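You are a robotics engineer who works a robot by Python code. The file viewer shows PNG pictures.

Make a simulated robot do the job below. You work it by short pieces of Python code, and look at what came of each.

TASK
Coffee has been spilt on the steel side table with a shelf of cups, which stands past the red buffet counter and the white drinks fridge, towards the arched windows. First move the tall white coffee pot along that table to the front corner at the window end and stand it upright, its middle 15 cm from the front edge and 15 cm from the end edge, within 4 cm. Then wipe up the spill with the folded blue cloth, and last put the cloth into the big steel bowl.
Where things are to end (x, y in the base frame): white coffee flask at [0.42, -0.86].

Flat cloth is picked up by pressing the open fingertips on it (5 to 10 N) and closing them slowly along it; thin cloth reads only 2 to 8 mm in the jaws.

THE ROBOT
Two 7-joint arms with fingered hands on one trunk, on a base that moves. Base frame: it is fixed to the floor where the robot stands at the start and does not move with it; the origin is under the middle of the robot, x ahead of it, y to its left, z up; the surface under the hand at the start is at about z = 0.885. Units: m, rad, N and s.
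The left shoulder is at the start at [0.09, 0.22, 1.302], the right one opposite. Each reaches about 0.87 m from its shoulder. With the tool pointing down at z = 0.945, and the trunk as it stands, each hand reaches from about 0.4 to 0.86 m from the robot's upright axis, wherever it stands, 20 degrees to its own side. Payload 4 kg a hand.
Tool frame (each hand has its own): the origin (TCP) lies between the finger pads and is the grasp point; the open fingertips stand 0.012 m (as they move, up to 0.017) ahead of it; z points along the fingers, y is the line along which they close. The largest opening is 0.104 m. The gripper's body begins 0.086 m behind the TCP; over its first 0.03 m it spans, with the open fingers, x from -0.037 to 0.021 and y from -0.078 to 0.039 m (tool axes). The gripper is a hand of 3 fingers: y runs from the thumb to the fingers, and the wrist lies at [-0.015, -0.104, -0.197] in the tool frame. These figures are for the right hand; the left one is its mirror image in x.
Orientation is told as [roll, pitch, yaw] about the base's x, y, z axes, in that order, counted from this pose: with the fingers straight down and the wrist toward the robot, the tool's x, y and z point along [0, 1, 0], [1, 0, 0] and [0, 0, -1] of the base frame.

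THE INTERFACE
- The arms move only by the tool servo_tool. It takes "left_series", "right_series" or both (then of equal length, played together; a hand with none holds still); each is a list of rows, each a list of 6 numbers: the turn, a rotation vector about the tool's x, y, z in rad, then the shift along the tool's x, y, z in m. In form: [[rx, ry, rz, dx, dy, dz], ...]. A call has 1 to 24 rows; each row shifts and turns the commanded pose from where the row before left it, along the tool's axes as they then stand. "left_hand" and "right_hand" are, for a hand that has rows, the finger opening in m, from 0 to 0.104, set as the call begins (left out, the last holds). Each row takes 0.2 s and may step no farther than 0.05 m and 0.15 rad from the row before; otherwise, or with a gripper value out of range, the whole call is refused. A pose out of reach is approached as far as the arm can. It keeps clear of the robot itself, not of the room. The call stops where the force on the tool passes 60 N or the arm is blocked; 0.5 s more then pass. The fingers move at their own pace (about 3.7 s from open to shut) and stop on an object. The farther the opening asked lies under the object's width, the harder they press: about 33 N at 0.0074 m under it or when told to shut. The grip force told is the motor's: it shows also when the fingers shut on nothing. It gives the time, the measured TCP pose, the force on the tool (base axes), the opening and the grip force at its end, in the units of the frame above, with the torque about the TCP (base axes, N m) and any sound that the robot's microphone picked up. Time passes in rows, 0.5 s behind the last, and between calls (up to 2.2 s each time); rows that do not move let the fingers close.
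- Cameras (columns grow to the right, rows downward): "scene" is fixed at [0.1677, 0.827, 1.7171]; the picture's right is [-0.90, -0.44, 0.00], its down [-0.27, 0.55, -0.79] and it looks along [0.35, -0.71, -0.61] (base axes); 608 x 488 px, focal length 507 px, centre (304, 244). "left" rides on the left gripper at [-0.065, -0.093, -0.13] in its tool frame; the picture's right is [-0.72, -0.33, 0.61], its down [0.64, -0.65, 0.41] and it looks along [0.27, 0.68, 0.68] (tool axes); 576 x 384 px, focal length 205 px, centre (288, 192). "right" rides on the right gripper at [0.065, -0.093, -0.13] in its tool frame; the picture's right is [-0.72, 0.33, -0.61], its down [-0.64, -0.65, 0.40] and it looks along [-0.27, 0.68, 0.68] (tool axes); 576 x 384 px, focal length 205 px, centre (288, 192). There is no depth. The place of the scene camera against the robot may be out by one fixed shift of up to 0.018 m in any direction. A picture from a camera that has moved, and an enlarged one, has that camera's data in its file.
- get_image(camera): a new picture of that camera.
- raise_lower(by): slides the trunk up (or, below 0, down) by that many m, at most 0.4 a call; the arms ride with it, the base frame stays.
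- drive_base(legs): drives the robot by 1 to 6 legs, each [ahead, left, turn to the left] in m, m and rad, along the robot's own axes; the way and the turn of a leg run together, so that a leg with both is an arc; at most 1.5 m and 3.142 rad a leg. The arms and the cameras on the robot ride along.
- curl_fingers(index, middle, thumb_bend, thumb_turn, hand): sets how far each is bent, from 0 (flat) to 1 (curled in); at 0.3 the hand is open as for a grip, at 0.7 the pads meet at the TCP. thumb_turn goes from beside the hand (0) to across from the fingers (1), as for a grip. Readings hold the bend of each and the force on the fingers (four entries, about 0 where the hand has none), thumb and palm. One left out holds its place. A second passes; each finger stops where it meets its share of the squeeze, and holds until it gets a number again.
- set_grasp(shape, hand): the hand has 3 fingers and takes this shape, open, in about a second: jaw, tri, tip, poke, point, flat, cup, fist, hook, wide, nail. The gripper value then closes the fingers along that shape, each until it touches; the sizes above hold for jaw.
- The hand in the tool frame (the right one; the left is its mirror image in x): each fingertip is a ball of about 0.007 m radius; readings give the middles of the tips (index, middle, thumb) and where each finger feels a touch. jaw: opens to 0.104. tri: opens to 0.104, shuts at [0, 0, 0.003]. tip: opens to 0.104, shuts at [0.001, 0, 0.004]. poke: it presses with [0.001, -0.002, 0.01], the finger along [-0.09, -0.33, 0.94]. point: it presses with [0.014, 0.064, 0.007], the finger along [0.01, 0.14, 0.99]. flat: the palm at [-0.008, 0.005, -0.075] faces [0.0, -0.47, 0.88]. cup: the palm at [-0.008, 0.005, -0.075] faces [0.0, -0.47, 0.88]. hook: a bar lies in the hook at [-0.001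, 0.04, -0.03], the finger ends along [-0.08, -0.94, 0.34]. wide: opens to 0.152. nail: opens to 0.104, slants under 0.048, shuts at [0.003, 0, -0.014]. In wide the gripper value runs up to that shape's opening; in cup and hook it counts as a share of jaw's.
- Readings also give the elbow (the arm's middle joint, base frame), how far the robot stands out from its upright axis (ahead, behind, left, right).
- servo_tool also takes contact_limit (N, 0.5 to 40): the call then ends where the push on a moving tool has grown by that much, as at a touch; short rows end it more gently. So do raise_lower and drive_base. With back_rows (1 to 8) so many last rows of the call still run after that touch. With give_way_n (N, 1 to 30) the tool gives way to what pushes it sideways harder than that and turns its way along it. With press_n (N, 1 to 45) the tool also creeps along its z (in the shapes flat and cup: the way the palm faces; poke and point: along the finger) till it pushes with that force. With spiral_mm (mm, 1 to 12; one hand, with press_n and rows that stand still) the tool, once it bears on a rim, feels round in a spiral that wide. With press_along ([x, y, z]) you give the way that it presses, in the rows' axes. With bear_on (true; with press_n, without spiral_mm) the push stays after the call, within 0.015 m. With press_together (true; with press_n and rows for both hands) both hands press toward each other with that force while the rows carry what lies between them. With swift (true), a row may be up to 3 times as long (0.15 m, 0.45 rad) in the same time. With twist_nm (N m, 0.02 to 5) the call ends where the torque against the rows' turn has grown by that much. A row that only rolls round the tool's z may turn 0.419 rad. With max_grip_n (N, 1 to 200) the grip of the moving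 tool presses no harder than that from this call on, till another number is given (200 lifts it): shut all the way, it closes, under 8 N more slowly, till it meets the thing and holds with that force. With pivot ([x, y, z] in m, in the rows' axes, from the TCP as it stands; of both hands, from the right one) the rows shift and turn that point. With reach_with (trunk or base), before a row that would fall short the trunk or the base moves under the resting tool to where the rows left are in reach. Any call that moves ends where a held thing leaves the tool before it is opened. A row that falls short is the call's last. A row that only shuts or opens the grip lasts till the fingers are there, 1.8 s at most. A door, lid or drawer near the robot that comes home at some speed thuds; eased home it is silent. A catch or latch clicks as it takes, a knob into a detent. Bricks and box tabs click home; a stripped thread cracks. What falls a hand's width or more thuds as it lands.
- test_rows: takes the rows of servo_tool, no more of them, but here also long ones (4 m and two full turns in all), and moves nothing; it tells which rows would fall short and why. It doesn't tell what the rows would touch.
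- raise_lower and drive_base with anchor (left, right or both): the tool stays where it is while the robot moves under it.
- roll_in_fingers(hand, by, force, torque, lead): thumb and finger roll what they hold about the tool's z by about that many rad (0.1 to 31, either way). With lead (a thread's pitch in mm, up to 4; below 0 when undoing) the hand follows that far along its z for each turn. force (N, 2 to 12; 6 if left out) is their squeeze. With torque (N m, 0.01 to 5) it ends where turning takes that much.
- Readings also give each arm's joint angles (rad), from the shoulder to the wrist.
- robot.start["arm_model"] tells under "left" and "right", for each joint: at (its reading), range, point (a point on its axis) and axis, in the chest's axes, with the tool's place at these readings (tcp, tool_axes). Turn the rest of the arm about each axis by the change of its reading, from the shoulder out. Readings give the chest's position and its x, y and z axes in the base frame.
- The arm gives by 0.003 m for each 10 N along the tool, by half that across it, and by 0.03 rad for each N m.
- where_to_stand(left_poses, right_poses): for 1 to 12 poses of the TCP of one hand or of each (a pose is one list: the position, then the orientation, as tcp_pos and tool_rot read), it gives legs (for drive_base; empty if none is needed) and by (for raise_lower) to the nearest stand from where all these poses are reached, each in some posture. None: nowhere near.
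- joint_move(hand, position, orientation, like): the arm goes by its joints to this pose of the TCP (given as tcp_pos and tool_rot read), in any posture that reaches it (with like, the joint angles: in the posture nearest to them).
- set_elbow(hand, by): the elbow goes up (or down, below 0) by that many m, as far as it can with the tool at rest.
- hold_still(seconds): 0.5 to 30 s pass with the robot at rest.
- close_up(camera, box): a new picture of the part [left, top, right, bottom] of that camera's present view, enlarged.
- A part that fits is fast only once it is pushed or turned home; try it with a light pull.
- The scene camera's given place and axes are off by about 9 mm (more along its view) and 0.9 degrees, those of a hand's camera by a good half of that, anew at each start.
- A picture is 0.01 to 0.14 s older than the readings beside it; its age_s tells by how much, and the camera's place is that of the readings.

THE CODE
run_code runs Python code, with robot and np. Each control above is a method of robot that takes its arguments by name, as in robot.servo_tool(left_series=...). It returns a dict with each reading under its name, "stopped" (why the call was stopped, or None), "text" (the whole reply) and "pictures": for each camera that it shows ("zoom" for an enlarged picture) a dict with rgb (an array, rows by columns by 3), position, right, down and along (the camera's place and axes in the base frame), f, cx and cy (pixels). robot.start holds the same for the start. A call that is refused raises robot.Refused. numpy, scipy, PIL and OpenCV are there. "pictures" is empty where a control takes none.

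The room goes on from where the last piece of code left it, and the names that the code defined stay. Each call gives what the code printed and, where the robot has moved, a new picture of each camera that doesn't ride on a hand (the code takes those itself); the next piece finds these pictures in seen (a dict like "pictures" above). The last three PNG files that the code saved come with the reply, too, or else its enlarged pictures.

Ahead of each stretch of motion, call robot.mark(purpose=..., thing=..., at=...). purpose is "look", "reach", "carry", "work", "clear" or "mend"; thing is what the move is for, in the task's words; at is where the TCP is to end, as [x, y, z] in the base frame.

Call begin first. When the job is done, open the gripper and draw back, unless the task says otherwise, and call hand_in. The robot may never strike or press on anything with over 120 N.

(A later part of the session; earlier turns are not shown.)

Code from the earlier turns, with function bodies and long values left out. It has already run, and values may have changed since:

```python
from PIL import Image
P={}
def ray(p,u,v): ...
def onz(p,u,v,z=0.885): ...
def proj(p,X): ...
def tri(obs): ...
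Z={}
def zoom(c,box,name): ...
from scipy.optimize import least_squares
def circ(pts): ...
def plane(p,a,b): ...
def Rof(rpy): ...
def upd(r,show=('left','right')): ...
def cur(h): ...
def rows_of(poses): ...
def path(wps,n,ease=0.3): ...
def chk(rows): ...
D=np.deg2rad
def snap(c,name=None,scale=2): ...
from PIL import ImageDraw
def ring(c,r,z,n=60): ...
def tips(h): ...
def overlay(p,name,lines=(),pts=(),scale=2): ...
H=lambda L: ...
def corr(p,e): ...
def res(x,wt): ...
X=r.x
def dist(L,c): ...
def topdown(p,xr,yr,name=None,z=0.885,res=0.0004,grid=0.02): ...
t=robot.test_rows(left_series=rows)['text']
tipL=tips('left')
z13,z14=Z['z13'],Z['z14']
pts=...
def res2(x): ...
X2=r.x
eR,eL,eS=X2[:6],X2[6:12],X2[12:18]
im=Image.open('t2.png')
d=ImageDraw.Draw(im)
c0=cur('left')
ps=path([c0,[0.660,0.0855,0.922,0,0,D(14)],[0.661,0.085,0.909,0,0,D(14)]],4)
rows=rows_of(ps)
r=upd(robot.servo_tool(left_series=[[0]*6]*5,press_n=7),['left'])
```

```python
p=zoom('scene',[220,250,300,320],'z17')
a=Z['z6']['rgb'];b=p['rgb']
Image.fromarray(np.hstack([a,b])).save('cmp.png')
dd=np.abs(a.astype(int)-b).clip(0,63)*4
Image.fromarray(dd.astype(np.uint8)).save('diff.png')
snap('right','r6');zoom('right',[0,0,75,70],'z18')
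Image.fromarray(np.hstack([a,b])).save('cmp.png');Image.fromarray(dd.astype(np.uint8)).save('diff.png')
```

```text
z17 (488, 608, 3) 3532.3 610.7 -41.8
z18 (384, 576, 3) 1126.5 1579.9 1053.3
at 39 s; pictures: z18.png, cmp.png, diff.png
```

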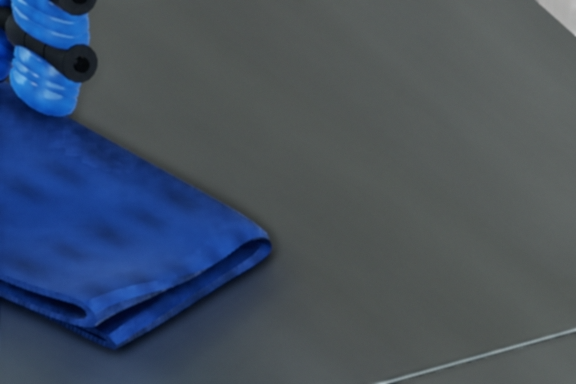

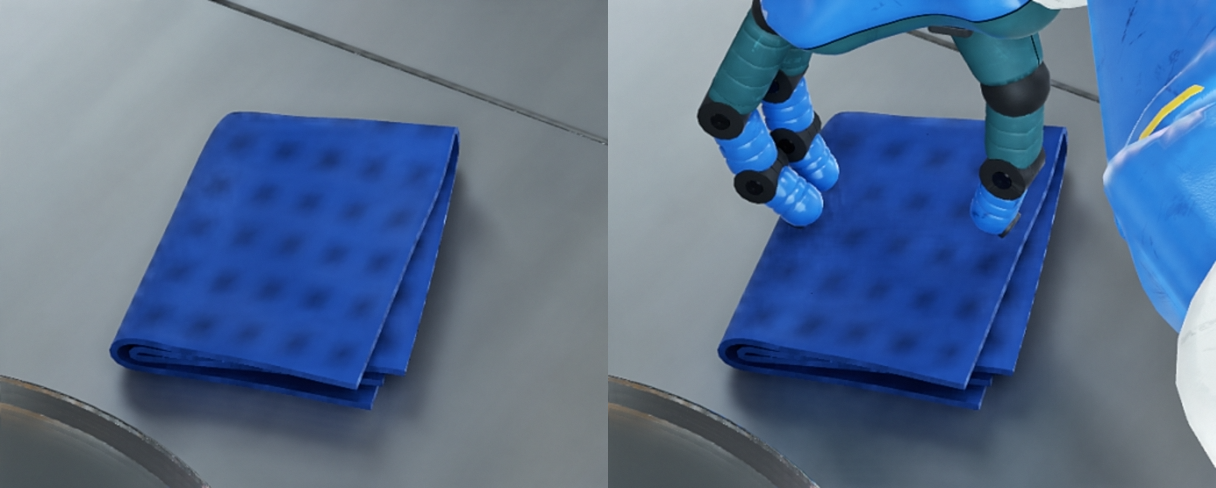

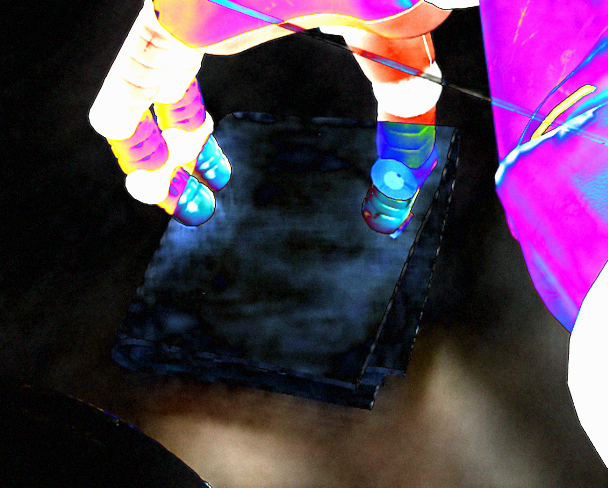

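```python
robot.mark(purpose='reach',thing='folded blue cloth',at=[0.6565,0.0845,0.9015])
c0=cur('left')
rows=rows_of(path([c0,c0+[-0.0005,0,0.006,0,0,0],[0.657,0.0845,0.927,0,0,D(14)]],2,0));chk(rows)
r=upd(robot.servo_tool(left_series=rows),['left'])
r=upd(robot.set_grasp(shape='wide',hand='left'),['left'])
c0=cur('left')
rows=rows_of(path([c0,[0.6565,0.0845,0.9015,0,0,D(14)]],5,0));chk(rows)
r=upd(robot.servo_tool(left_series=rows,left_hand=0.116,contact_limit=4),['left'])
zoom('scene',[210,235,310,320],'z15');zoom('left',[240,150,470,360],'z16');
```

```text
n 2 max turn 0.003 max step 0.0059
t 40.2 stopped None base [0.0013, -0.0024, 0.003] chest [0.0039, -0.0011, 1.2841]
left {'tcp_pos': [0.6571, 0.0838, 0.9228], 'tool_rot': [0.0, 0.0, 0.236], 'ft_force': [-0.5, 0.2, 0.3], 'ft_torque': [-0.03, -0.02, -0.03], 'grip_width': 0.0477, 'grasp_force': 0.0, 'shape': 'jaw', 'bend': [0.52, 0.52, 0.52, 1.0], 'finger forces': [0.1, 0.1, 0.0, 0.1, 0.0, 0.0], 'fingertips': [[-0.0061, 0.0303, 0.0039], [0.0104, 0.0312, 0.0039], [-0.0004, -0.0321, 0.0034]], 'joint angles': [1.007, 0.593, -1.14, 1.471, 0.527, -1.306, 1.374], 'elbow': [0.3592, 0.3341, 1.1663]}
t 41.1 stopped None base [0.0013, -0.0024, 0.003] chest [0.004, -0.0011, 1.2841]
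left {'tcp_pos': [0.6572, 0.0837, 0.9228], 'tool_rot': [0.0, 0.0, 0.236], 'ft_force': [-0.1, -0.4, -0.6], 'ft_torque': [0.0, -0.01, 0.0], 'grip_width': 0.1487, 'grasp_force': 0.1, 'shape': 'wide', 'bend': [0.15, 0.19, 0.0, 1.0], 'finger forces': [0.1, 0.1, 0.0, 0.0, 0.0, 0.0], 'fingertips': [[-0.0057, 0.0815, -0.0144], [0.0111, 0.0783, -0.0099], [0.0001, -0.0827, -0.0137]], 'joint angles': [1.009, 0.593, -1.14, 1.471, 0.527, -1.306, 1.374], 'elbow': [0.3592, 0.3341, 1.1663]}
n 5 max turn 0.002 max step 0.0043
t 42.7 stopped None base [0.0013, -0.0024, 0.003] chest [0.0039, -0.0011, 1.2841]
left {'tcp_pos': [0.6554, 0.0859, 0.901], 'tool_rot': [0.001, 0.002, 0.244], 'ft_force': [-0.1, -0.3, -1.2], 'ft_torque': [-0.01, 0.0, -0.02], 'grip_width': 0.1159, 'grasp_force': 0.0, 'shape': 'wide', 'bend': [0.28, 0.27, 0.13, 0.97], 'finger forces': [0.1, 0.1, 0.0, 0.1, 0.1, 0.0], 'fingertips': [[-0.0059, 0.0643, 0.0001], [0.0112, 0.0649, 0.0006], [0.0001, -0.0652, -0.0024]], 'joint angles': [0.981, 0.572, -1.152, 1.436, 0.496, -1.278, 1.388], 'elbow': [0.3549, 0.3282, 1.1524]}
z15 (488, 608, 3) 2908.9 556.6 51.7
z16 (384, 576, 3) 375.5 165.5 76.8
at 43 s; pictures: scene, z15.png, z16.png
```

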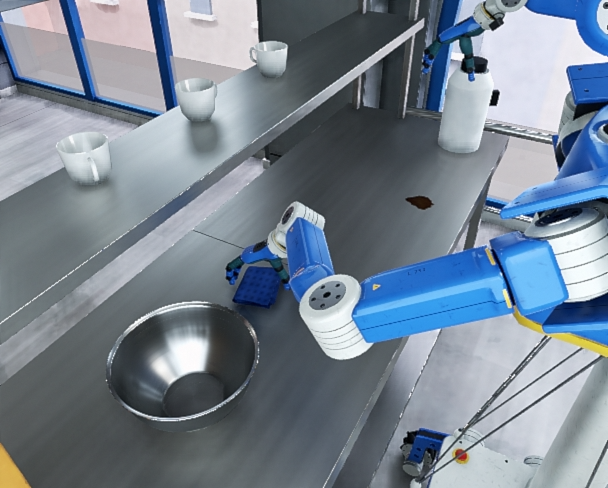

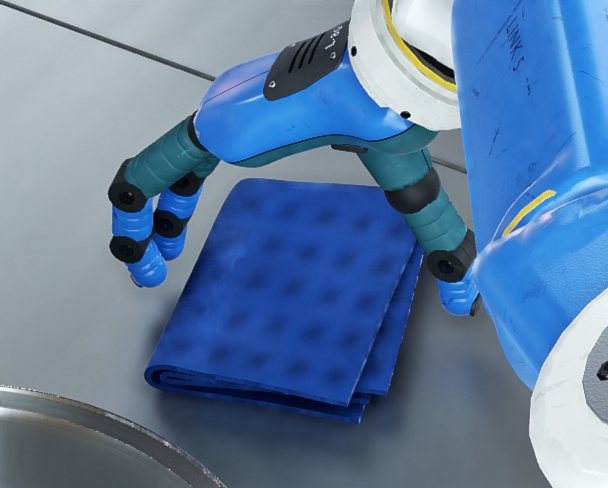

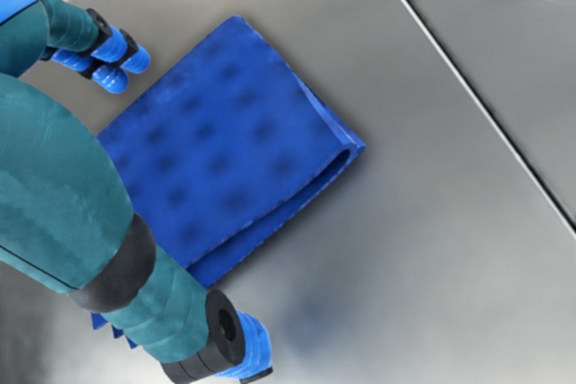

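```python
r=upd(robot.servo_tool(left_series=[[0,0,0,0,0,0.001],[0]*6,[0]*6,[0]*6,[0]*6,[0]*6],left_hand=0.065),['left'])
zoom('scene',[210,235,310,320],'z15');zoom('left',[240,150,470,360],'z16');
```

```text
t 46.5 stopped None base [0.0013, -0.0024, 0.003] chest [-0.0036, -0.0011, 1.285]
left {'tcp_pos': [0.6564, 0.0854, 0.9137], 'tool_rot': [-0.004, -0.009, 0.247], 'ft_force': [-0.4, 1.1, 20.6], 'mean force': [-0.22, 0.55, 6.67], 'ft_torque': [-0.01, 0.09, 0.1], 'grip_width': 0.0889, 'grasp_force': 32.9, 'shape': 'wide', 'bend': [0.39, 0.4, 0.33, 0.99], 'finger forces': [19.3, 8.7, 0.0, 0.1, 28.4, 0.0], 'fingertips': [[-0.0048, 0.0471, 0.0054], [0.0111, 0.0471, 0.0041], [0.0017, -0.052, 0.0044]], 'touch': [[-0.0062, 0.0438, 0.0057], [0.0112, 0.0427, 0.005], [0.0013, -0.048, 0.0053]], 'joint angles': [0.991, 0.574, -1.143, 1.44, 0.499, -1.285, 1.384], 'elbow': [0.3587, 0.3298, 1.1553]}
z15 (488, 608, 3) 2908.9 556.6 51.7
z16 (384, 576, 3) 375.5 165.5 76.8
at 47 s; pictures: scene, z15.png, z16.png
```

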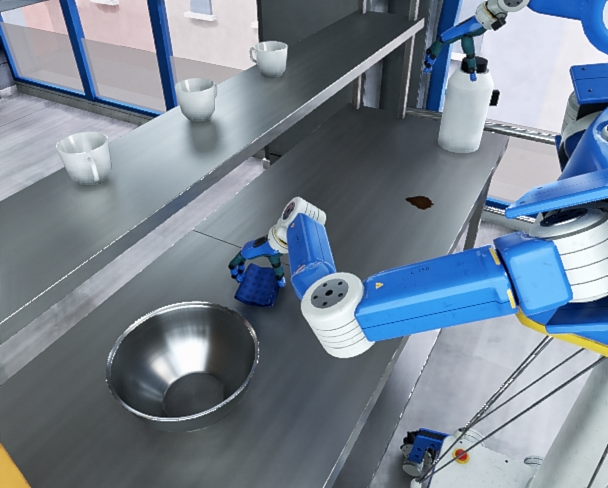

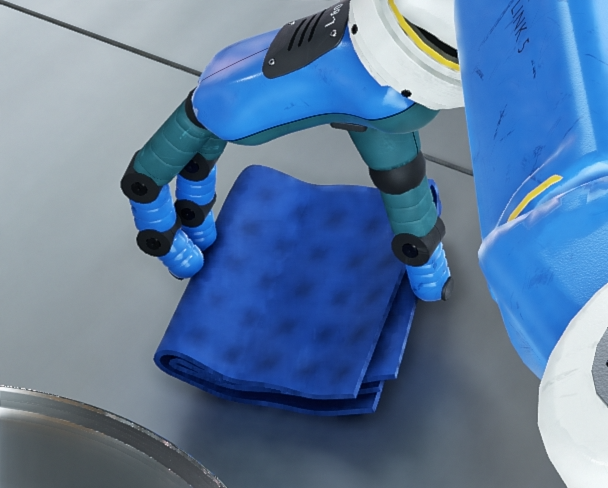

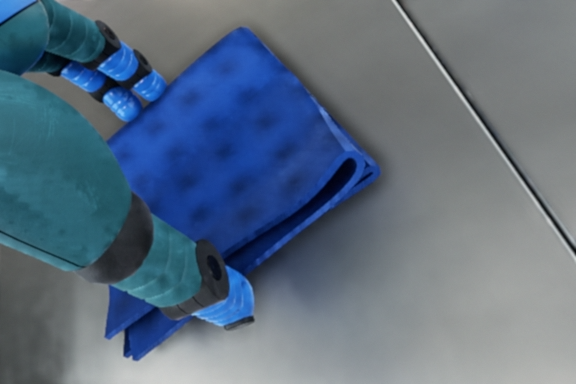

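```python
zoom('scene',[220,250,300,320],'z17');zoom('right',[0,0,75,70],'z18');zoom('left',[255,150,425,360],'z19');
```

```text
z17 (488, 608, 3) 3532.3 610.7 -41.8
z18 (384, 576, 3) 1126.5 1579.9 1053.3
z19 (384, 576, 3) 375.5 192.9 76.8
at 49 s; pictures: z17.png, z18.png, z19.png
```

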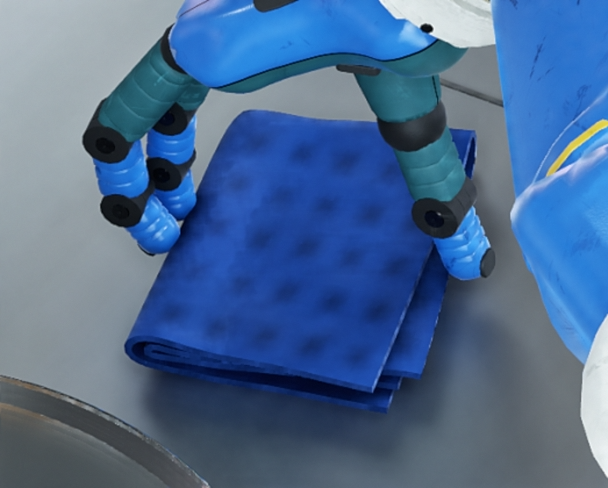

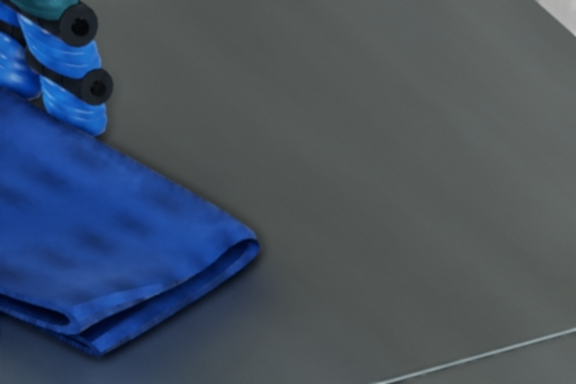

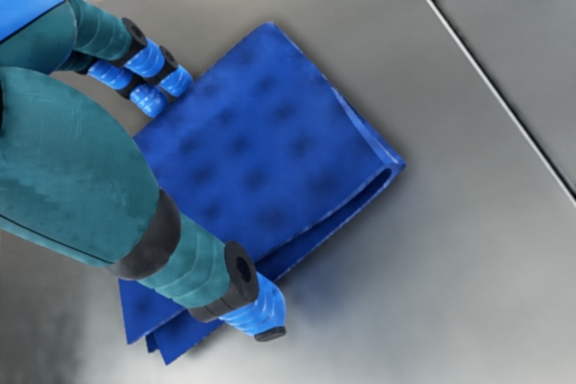

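```python
r=robot.get_image(camera='left');print(r['text']);print(r.keys())
zoom('scene',[220,250,300,320],'z17');
```

```text
taken
dict_keys(['stopped', 'text', 'taken', 'pictures'])
z17 (488, 608, 3) 3532.3 610.7 -41.8
at 51 s; pictures: z17.png
```

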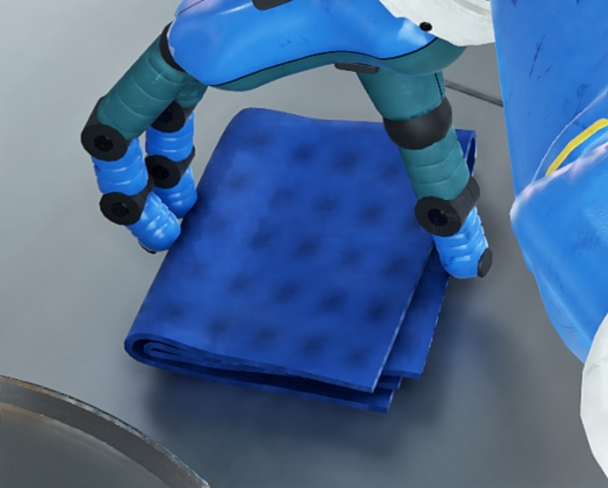

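```python
r=upd(robot.hold_still(seconds=0.5),['left'])
zoom('scene',[220,250,300,320],'z17');
```

```text
t 53.5 stopped None base [0.0013, -0.0024, 0.003] chest [0.002, -0.0011, 1.2843]
left {'tcp_pos': [0.6556, 0.0854, 0.904], 'tool_rot': [0.003, 0.0, 0.248], 'ft_force': [2.1, 0.3, 5.8], 'mean force': [1.53, -0.26, 6.28], 'ft_torque': [0.02, 0.06, 0.01], 'grip_width': 0.0882, 'grasp_force': 25.9, 'shape': 'wide', 'bend': [0.39, 0.39, 0.33, 0.99], 'finger forces': [15.6, 8.5, 0.1, 0.1, 18.0, 0.0], 'fingertips': [[-0.0057, 0.0483, 0.0043], [0.0111, 0.0487, 0.0036], [0.0008, -0.055, 0.0024]], 'touch': [[-0.0062, 0.0437, 0.0052], [0.0114, 0.0438, 0.0038], [0.0011, -0.051, 0.0061]], 'joint angles': [0.984, 0.569, -1.15, 1.433, 0.496, -1.281, 1.386], 'elbow': [0.3559, 0.328, 1.1524]}
z17 (488, 608, 3) 3532.3 610.7 -41.8
at 54 s; pictures: scene, z17.png
```

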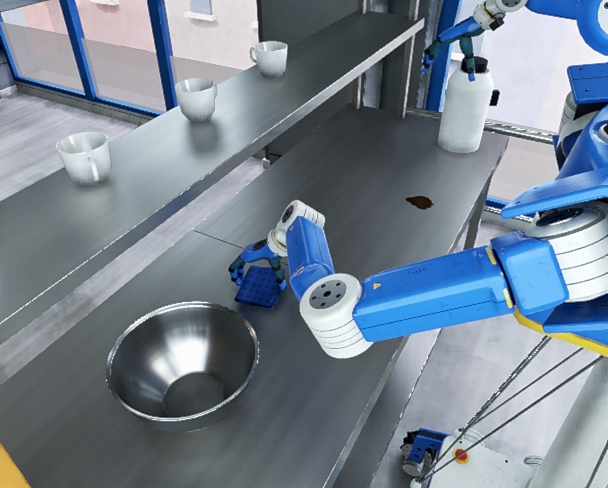

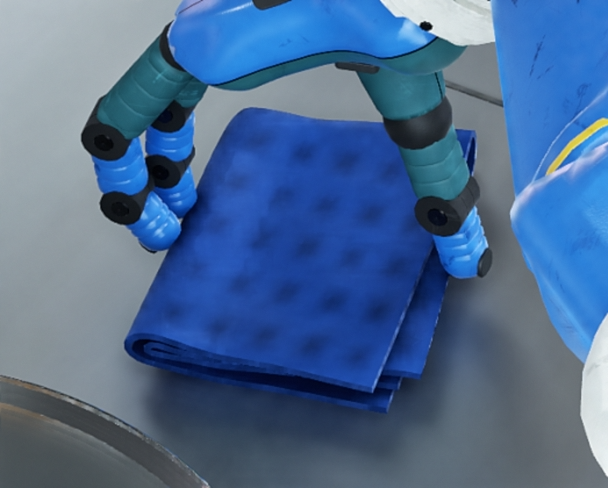

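```python
robot.mark(purpose='carry',thing='folded blue cloth',at=[0.41,-0.35,0.91])
c0=cur('left')
ps=path([c0,c0+[0,0,0.012,0,0,0],c0+[-0.006,-0.004,0.035,0,0,0]],6,0.45)
rows=rows_of(ps);chk(rows)
r=upd(robot.servo_tool(left_series=rows,left_hand=0.083),['left'])
zoom('scene',[215,225,315,320],'z17');zoom('left',[255,150,425,360],'z19');
```

```text
n 6 max turn 0.0 max step 0.0101
t 55.0 stopped stopped in row 6 (left hand): the held thing left the tool; the commanded pose is now the measured one base [0.0014, -0.0024, 0.003] chest [0.002, -0.001, 1.2842]
left {'tcp_pos': [0.649, 0.0816, 0.9359], 'tool_rot': [0.003, 0.0, 0.248], 'ft_force': [-0.4, 0.4, 0.6], 'ft_torque': [0.01, -0.02, 0.01], 'grip_width': 0.0835, 'grasp_force': 0.1, 'shape': 'wide', 'bend': [0.38, 0.38, 0.37, 0.99], 'finger forces': [0.0, 0.0, 0.0, 0.1, 0.0, 0.1], 'fingertips': [[-0.0063, 0.0488, 0.004], [0.0109, 0.0476, 0.0042], [0.0002, -0.0485, 0.0034]], 'joint angles': [1.007, 0.599, -1.119, 1.518, 0.525, -1.361, 1.382], 'elbow': [0.3613, 0.3326, 1.1651]}
z17 (488, 608, 3) 2602.7 504.3 97.6
z19 (384, 576, 3) 375.5 192.9 76.8
at 55 s; pictures: scene, z17.png, z19.png
```

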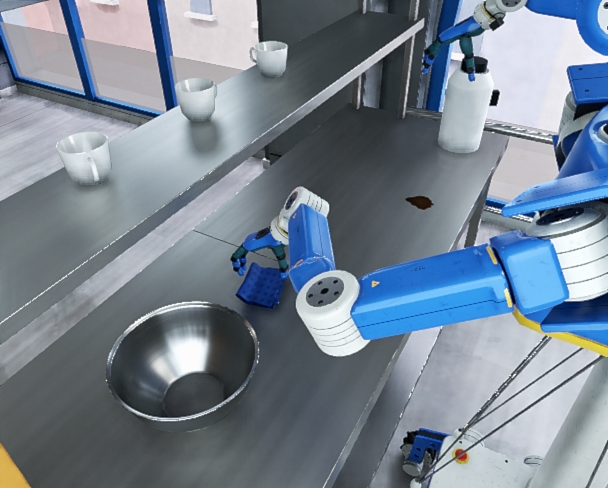

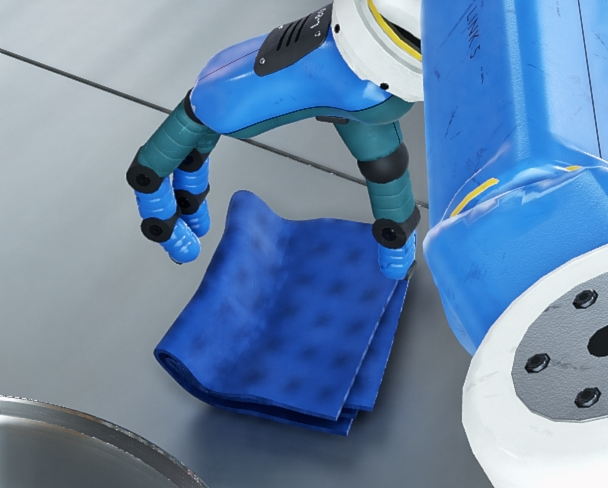

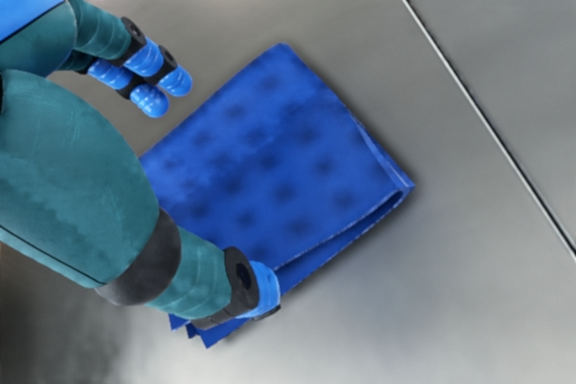

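```python
Z['z17a']=Z['z17'];Z['z19a']=Z['z19']
zoom('scene',[215,225,315,320],'z17');zoom('left',[255,150,425,360],'z19');zoom('right',[0,0,75,70],'z18');
```

```text
z17 (488, 608, 3) 2602.7 504.3 97.6
z19 (384, 576, 3) 375.5 192.9 76.8
z18 (384, 576, 3) 1126.5 1579.9 1053.3
at 57 s; pictures: z17.png, z19.png, z18.png
```

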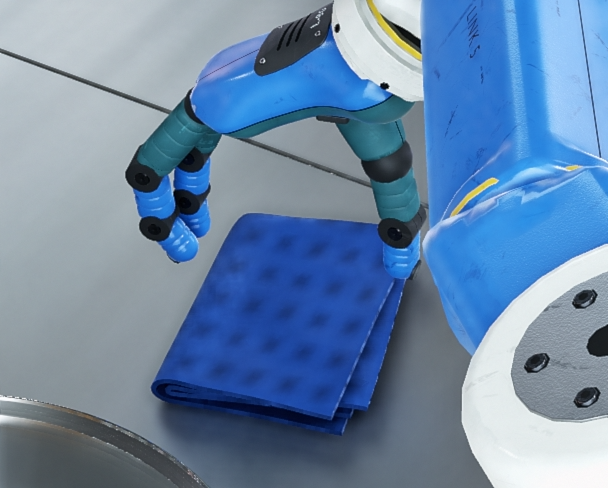

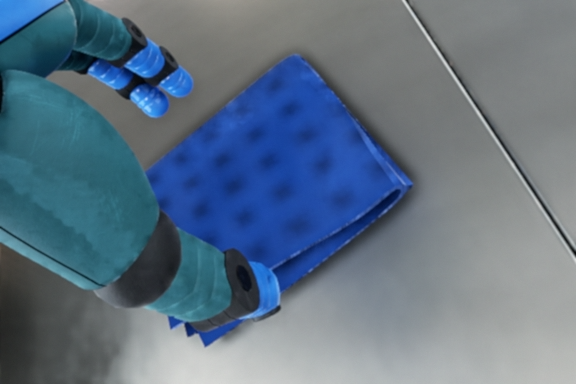

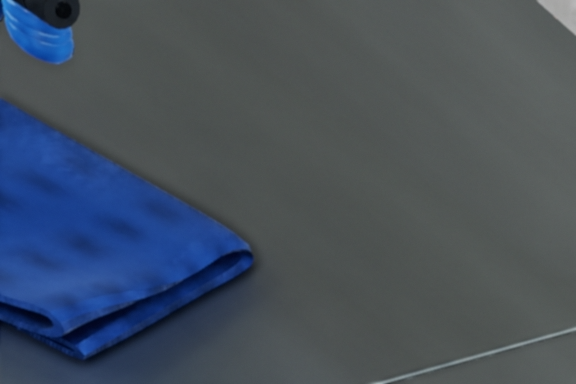

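```python
z17,z19=Z['z17'],Z['z19']
C={}
for n,(a,b) in {'far-right':((246,213),(297,54)),'near-left':((332,417),(173,328)),'2nd':((367,408),(205,346)),'near-right':((421,224),(411,185))}.items():
    C[n]=tri([(corr(z17,eS),*a),(corr(z19,eL),*b)]);print(n,C[n])
old=X2[26:35].reshape(3,3)
new=np.array([onz(corr(z19,eL),*uv,z) for uv,z in zip([(297,54),(173,328),(205,346)],old[:,2])])
oldl=np.array([onz(corr(p,eL),*uv,z) for (p,uv),z in zip([(z14,(467,32)),(z14,(324,367)),(Z['l6'],(306,330.5))],old[:,2])])
print(oldl,new,new-oldl)
ang=lambda A:np.degrees(np.arctan2(*(A[1]-A[0])[[1,0]]))
print('turn',ang(new)-ang(oldl))
topdown(corr(z19,eL),(0.55,0.75),(-0.03,0.21),'t2',z=0.896);topdown(corr(z17,eS),(0.55,0.75),(-0.03,0.21),'t3',z=0.896)
ps=path([cur('left'),[0.65,0.082,0.92,0,0,D(-76)],[0.65,0.082,0.893,0,0,D(-76)]],16,0)
print(robot.test_rows(left_series=rows_of(ps))['text'])
# shelf lower edge
a=plane(corr(Z['r2'],eR),(0,65),(280,121));b=plane(corr(P['right'],eR),(178,0),(320,160))
for y in [0.15,-0.2]: print('shelf low',np.linalg.solve(np.array([a[0],b[0],[0,1,0]]),[a[1],b[1],y]))
```

```text
far-right (array([0.7064, 0.0338, 0.8928]), [np.float64(0.00020093322692601133), np.float64(0.00020093322692589646)])
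near-left (array([0.599 , 0.1355, 0.8949]), [np.float64(0.0010534419969417382), np.float64(0.0010534419969418576)])
2nd (array([0.5899, 0.1207, 0.8914]), [np.float64(0.001064688821787051), np.float64(0.0010646888217869732)])
near-right (array([0.6229, 0.0118, 0.9019]), [np.float64(1.745756735477441e-05), np.float64(1.7457567354646522e-05)])
[[0.7163 0.0387 0.8948]
 [0.6057 0.1373 0.8968]
 [0.5971 0.1207 0.8924]] [[0.7046 0.0334 0.8948]
 [0.5978 0.1334 0.8968]
 [0.5889 0.1195 0.8924]] [[-0.0116 -0.0053  0.    ]
 [-0.0078 -0.0039  0.    ]
 [-0.0082 -0.0012  0.    ]]
turn -1.391225856415872
every row is in reach
left fingertips at the last pose, as now bent (base frame): [[0.657, 0.034, 0.888], [0.673, 0.037, 0.888], [0.639, 0.131, 0.889]]
shelf low [0.6532 0.15   1.2372]
shelf low [ 0.6742 -0.2     1.2065]
at 59 s; pictures: scene, t2.png, t3.png
```

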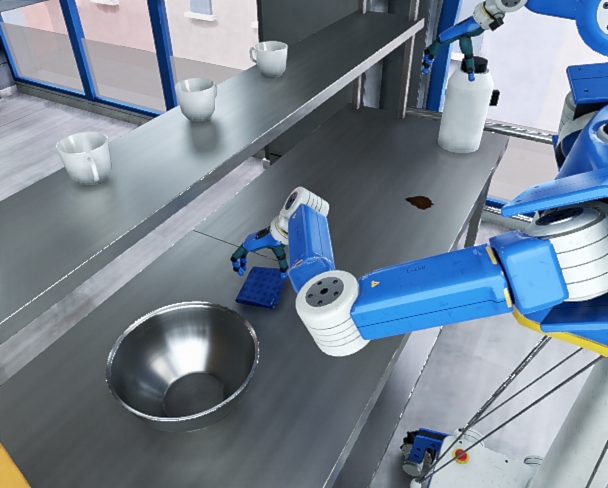

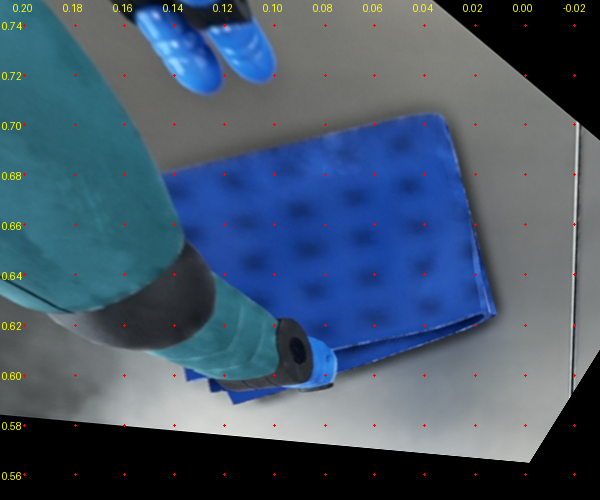

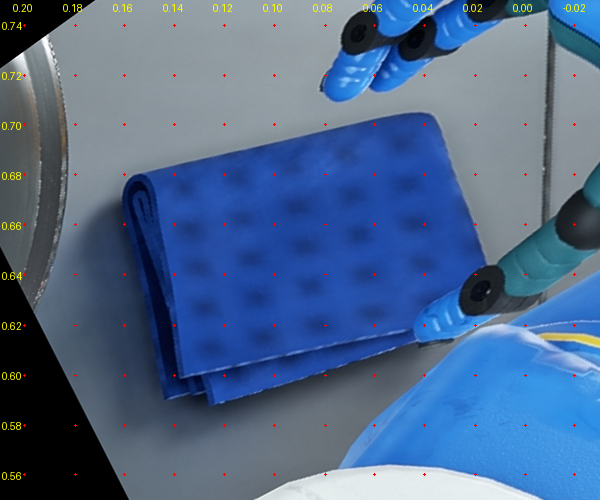

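```python
robot.mark(purpose='mend',thing='folded blue cloth',at=[0.646,0.0815,0.894])
YW=D(-77.5)
ps=path([cur('left'),[0.646,0.0815,0.919,0,0,YW]],14,0.2)
rows=rows_of(ps);chk(rows)
r=upd(robot.servo_tool(left_series=rows,left_hand=0.15),['left'])
zoom('scene',[190,180,330,330],'z20');snap('left','l7');
```

```text
n 14 max turn 0.143 max step 0.0015
t 62.5 stopped None base [0.0013, -0.0024, 0.003] chest [0.0021, -0.0019, 1.2847]
left {'tcp_pos': [0.647, 0.0792, 0.9191], 'tool_rot': [-0.004, -0.001, -1.354], 'ft_force': [-1.2, 0.6, 0.2], 'ft_torque': [0.01, 0.0, 0.0], 'grip_width': 0.1493, 'grasp_force': 0.0, 'shape': 'wide', 'bend': [0.15, 0.17, 0.0, 1.0], 'finger forces': [0.0, 0.0, 0.1, 0.1, 0.0, 0.0], 'fingertips': [[-0.0067, 0.0813, -0.014], [0.0114, 0.0818, -0.0119], [0.0005, -0.0827, -0.014]], 'joint angles': [1.035, 0.637, -1.075, 1.087, 1.763, -0.97, -0.956], 'elbow': [0.3629, 0.3392, 1.1812]}
z20 (488, 608, 3) 1648.4 447.1 208.2
at 63 s; pictures: scene, z20.png, l7.png
```

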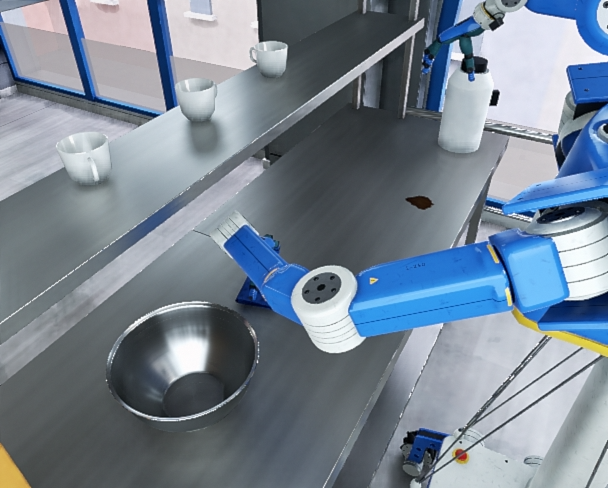

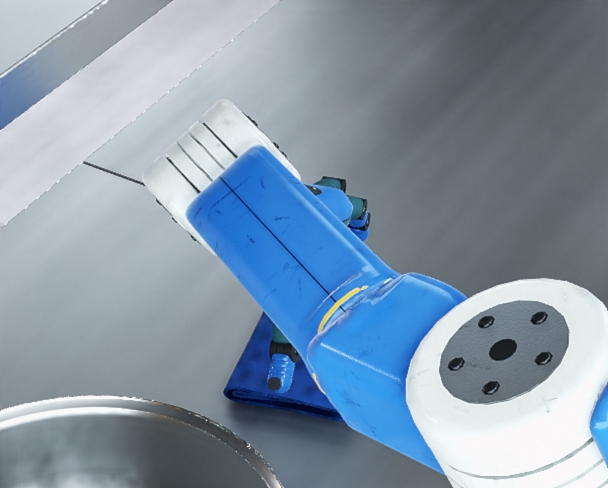

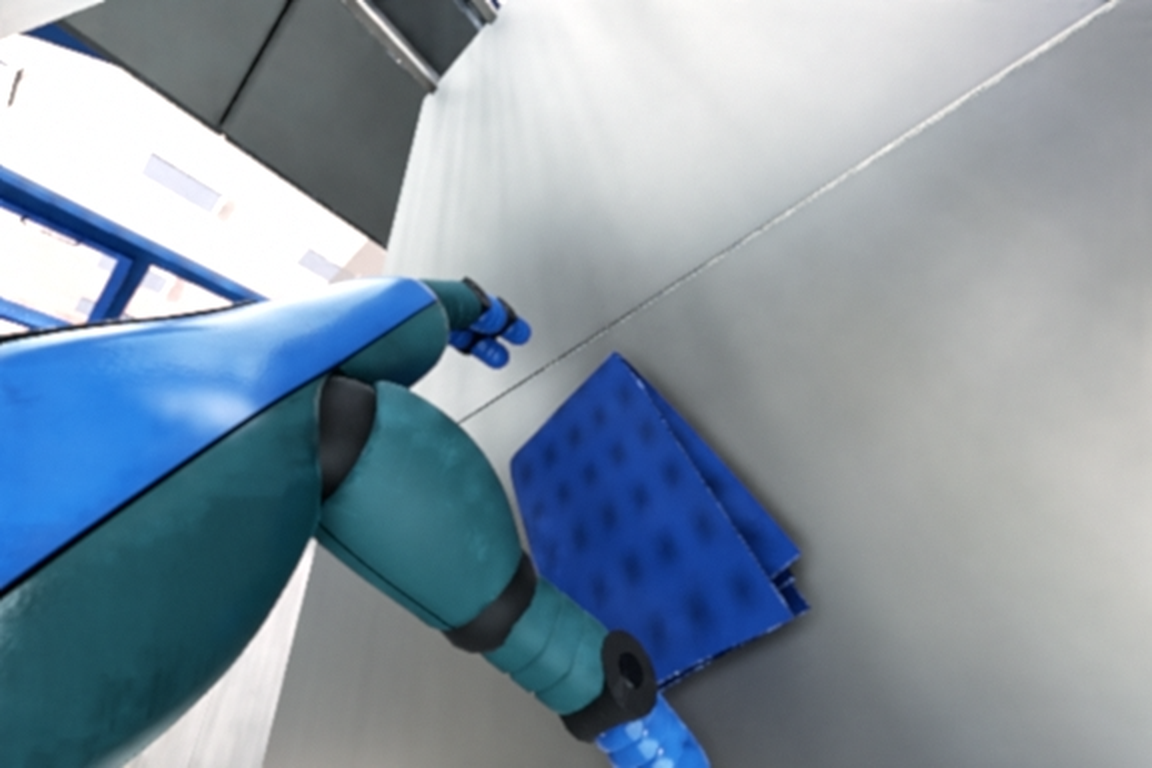

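```python
def td_tips(p,xr,yr,name,z):
    topdown(p,xr,yr,name,z=z)
    im=Image.open(name+'.png');d=ImageDraw.Draw(im)
    for T in tips('left'):
        u,v=(yr[1]-T[1])/.0004,(xr[1]-T[0])/.0004;d.ellipse([u-17,v-17,u+17,v+17],outline=(255,255,0))
    im.save(name+'.png')
td_tips(corr(Z['l7'],eL),(0.55,0.75),(-0.03,0.21),'t2',0.896)
print(tips('left'))
for n,(a,b) in {'near-left':((397,308),(173,328)),'2nd':((400.5,276),(205,346)),'near-right':((308,176),(411,185))}.items():
    print(n,tri([(corr(Z['l7'],eL),*a),(corr(z19,eL),*b)]))
```

```text
[[ 0.658  -0.0016  0.9332]
 [ 0.6758  0.0018  0.931 ]
 [ 0.6298  0.1601  0.933 ]]
near-left (array([0.5991, 0.1387, 0.8907]), [np.float64(0.00068897649905409), np.float64(0.0006889764990540466)])
2nd (array([0.5897, 0.1227, 0.8882]), [np.float64(0.0006699707245749392), np.float64(0.0006699707245748031)])
near-right (array([0.6263, 0.0127, 0.8954]), [np.float64(0.0016799031820812986), np.float64(0.0016799031820812103)])
at 63 s; pictures: t2.png
```

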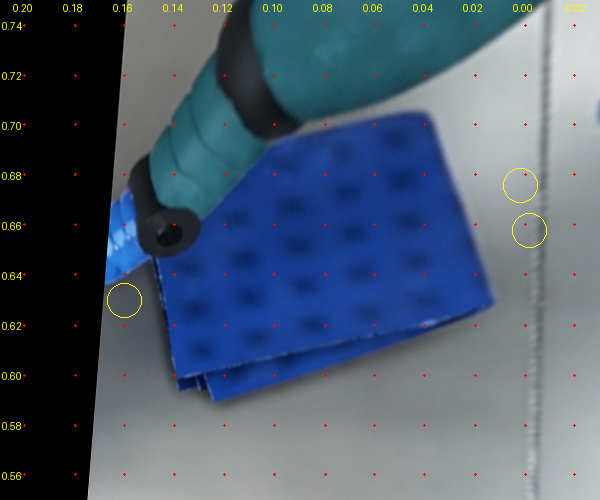

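```python
c0=cur('left')
rows=rows_of(path([c0,[0.6455,0.0825,0.908,0,0,YW],[0.6455,0.083,0.8935,0,0,YW]],5,0));chk(rows)
r=upd(robot.servo_tool(left_series=rows,contact_limit=4),['left'])
if r['stopped'] is None:
    r=upd(robot.servo_tool(left_series=[[0]*6]*2,left_hand=0.105,max_grip_n=18),['left'])
snap('left','l8');zoom('right',[0,0,75,80],'z18');
```

```text
n 5 max turn 0.003 max step 0.0054
t 66.1 stopped None base [0.0013, -0.0024, 0.003] chest [0.0021, -0.0018, 1.2847]
left {'tcp_pos': [0.6449, 0.0847, 0.8934], 'tool_rot': [0.002, 0.003, -1.35], 'ft_force': [-0.1, -0.2, 0.9], 'ft_torque': [0.01, 0.0, 0.01], 'grip_width': 0.1493, 'grasp_force': 0.0, 'shape': 'wide', 'bend': [0.15, 0.17, 0.0, 1.0], 'finger forces': [0.0, 0.0, 0.1, 0.0, 0.0, 0.0], 'fingertips': [[-0.0067, 0.0813, -0.014], [0.0114, 0.0818, -0.0119], [0.0005, -0.0827, -0.014]], 'joint angles': [1.002, 0.609, -1.073, 1.044, 1.751, -0.946, -1.002], 'elbow': [0.3606, 0.338, 1.1657]}
t 67.7 stopped None base [0.0013, -0.0024, 0.003] chest [0.0013, -0.0019, 1.2854]
left {'tcp_pos': [0.647, 0.0856, 0.8951], 'tool_rot': [0.006, 0.001, -1.351], 'ft_force': [0.0, 1.6, 3.3], 'mean force': [0.11, -0.05, 1.76], 'ft_torque': [-0.04, -0.01, 0.0], 'grip_width': 0.1179, 'grasp_force': 18.1, 'shape': 'wide', 'bend': [0.26, 0.27, 0.0, 0.98], 'finger forces': [13.0, 6.9, 0.1, 0.0, 20.4, 0.0], 'fingertips': [[-0.0057, 0.0659, -0.0007], [0.0099, 0.0651, 0.0014], [-0.0014, -0.0703, -0.0039]], 'touch': [[-0.0064, 0.0602, -0.0016], [0.011, 0.0603, 0.0009], [-0.0014, -0.0648, -0.0044]], 'joint angles': [1.005, 0.611, -1.073, 1.045, 1.752, -0.948, -1.0], 'elbow': [0.3593, 0.3386, 1.1688]}
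z18 (384, 576, 3) 985.7 1382.4 921.6
at 68 s; pictures: scene, l8.png, z18.png
```

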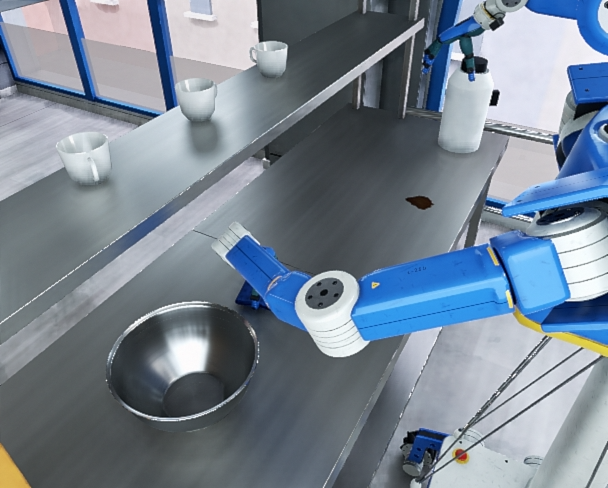

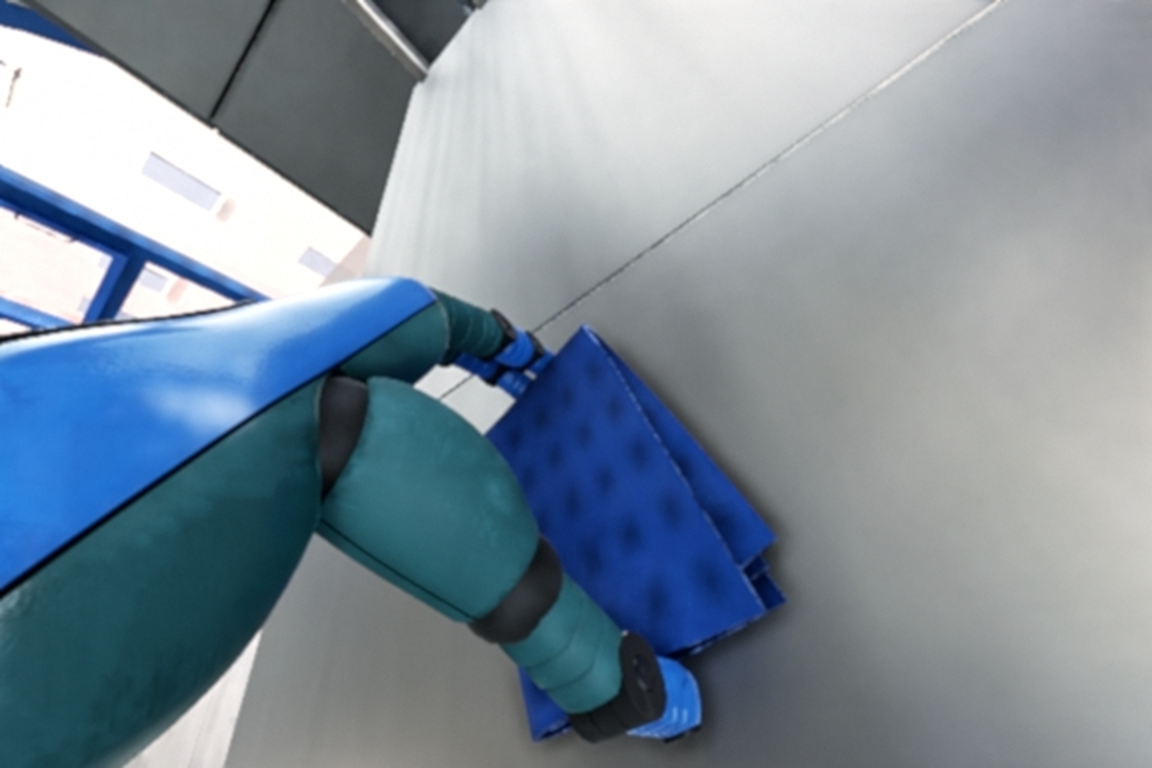

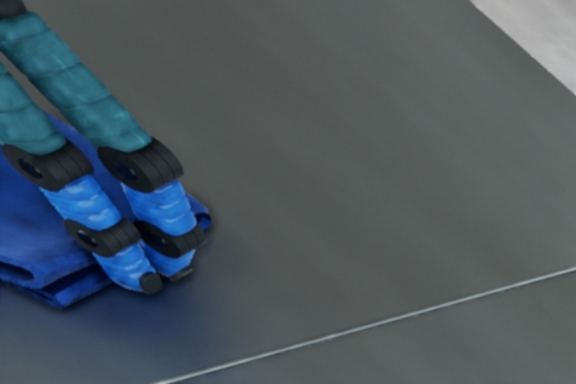

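```python
robot.mark(purpose='carry',thing='folded blue cloth',at=[0.43,-0.35,0.90])
c0=cur('left');gripC=c0.copy()
ps=path([c0,c0+[0,0,0.015,0,0,0],c0+[-0.02,-0.02,0.04,0,0,0]],6,0.4)
rows=rows_of(ps);chk(rows)
r=upd(robot.servo_tool(left_series=rows),['left'])
snap('left','l9');zoom('right',[0,0,90,90],'z18');
```

```text
n 6 max turn 0.0 max step 0.015
t 69.7 stopped stopped in row 6 (left hand): the held thing left the tool; the commanded pose is now the measured one base [0.0013, -0.0024, 0.003] chest [0.0027, -0.0026, 1.2836]
left {'tcp_pos': [0.6247, 0.0673, 0.9339], 'tool_rot': [0.004, 0.003, -1.351], 'ft_force': [0.2, -0.2, 0.0], 'ft_torque': [0.0, 0.01, 0.04], 'grip_width': 0.099, 'grasp_force': 0.1, 'shape': 'wide', 'bend': [0.31, 0.3, 0.34, 0.98], 'finger forces': [0.1, 0.1, 0.0, 0.0, 0.0, 0.0], 'fingertips': [[-0.0063, 0.0582, 0.0031], [0.011, 0.0589, 0.0034], [-0.0001, -0.0591, 0.0024]], 'joint angles': [1.042, 0.698, -1.112, 1.255, 1.717, -0.929, -0.815], 'elbow': [0.3596, 0.3588, 1.1853]}
z18 (384, 576, 3) 876.1 1228.8 819.2
at 70 s; pictures: scene, l9.png, z18.png
```

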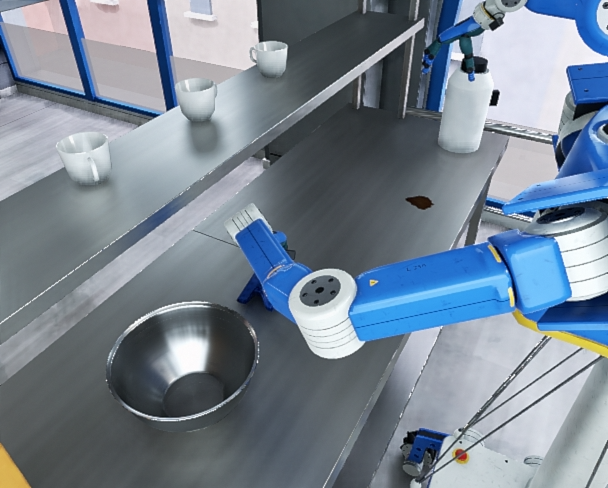

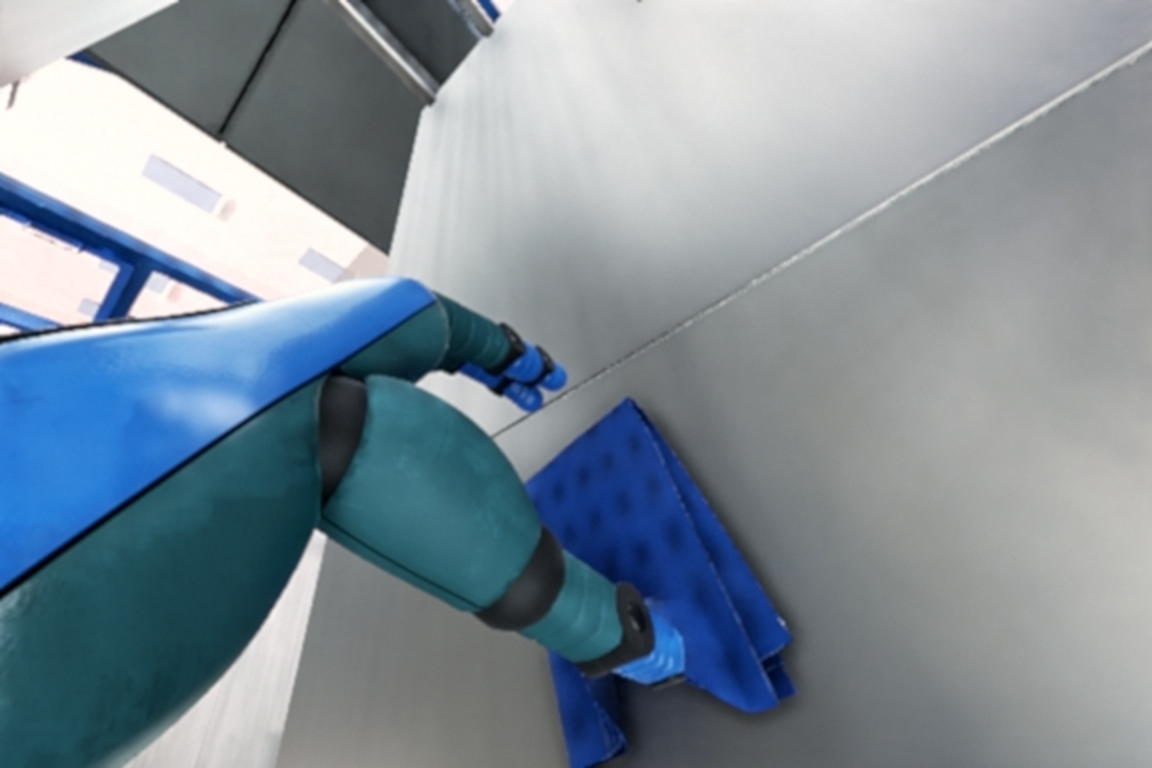

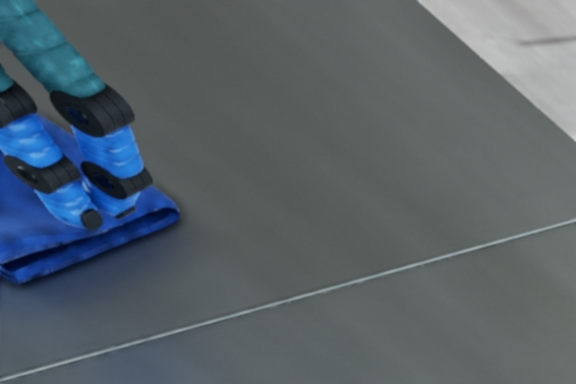

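```python
zoom('left',[230,180,440,384],'z21');zoom('scene',[215,250,295,320],'z22');zoom('right',[0,0,75,80],'z23');
```

```text
z21 (384, 576, 3) 386.5 199.5 22.6
z22 (488, 608, 3) 3532.3 645.6 -41.8
z23 (384, 576, 3) 985.7 1382.4 921.6
at 72 s; pictures: z21.png, z22.png, z23.png
```

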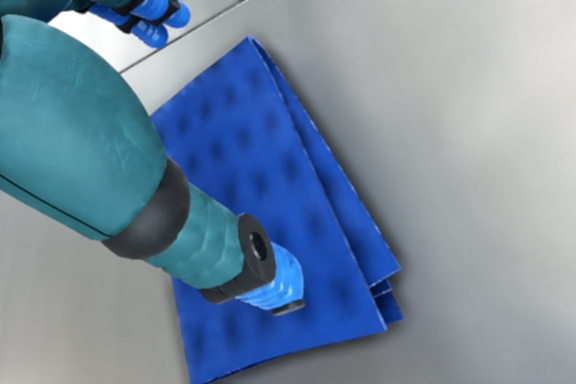

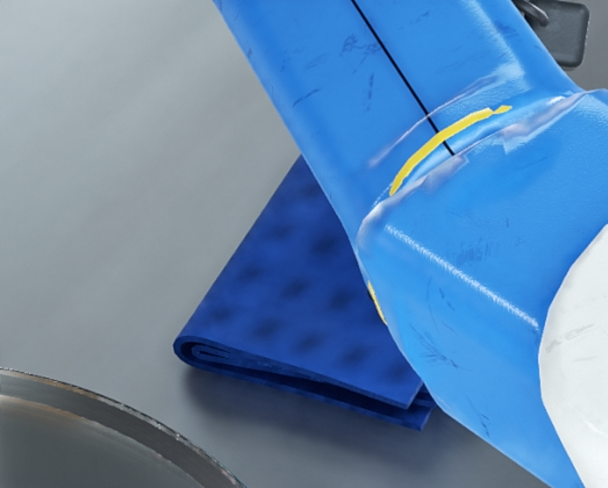

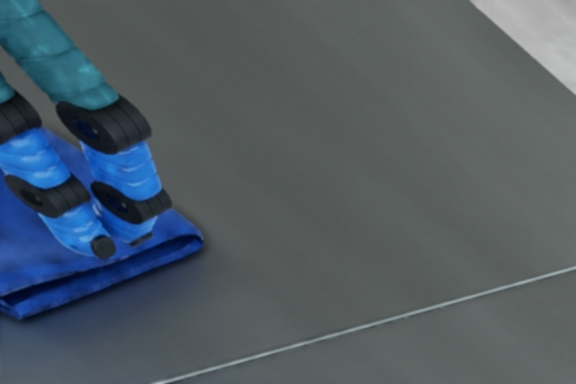

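```python
snap('left','l10')
A=[]
for k in ['l9','l10']:
    a=Image.fromarray(Z[k]['rgb']).crop((240,180,420,384)).resize((720,816),Image.LANCZOS)
    a=(np.array(a)/255.)**0.6*255;A.append(a.astype(np.uint8))
Image.fromarray(np.hstack(A)).save('cmp.png')
topdown(corr(Z['l9'],eL),(0.55,0.75),(-0.03,0.21),'t2',z=0.896);td_tips(corr(Z['z21'],eL),(0.55,0.75),(-0.03,0.21),'t3',0.896)
```

```text
at 74 s; pictures: cmp.png, t2.png, t3.png
```

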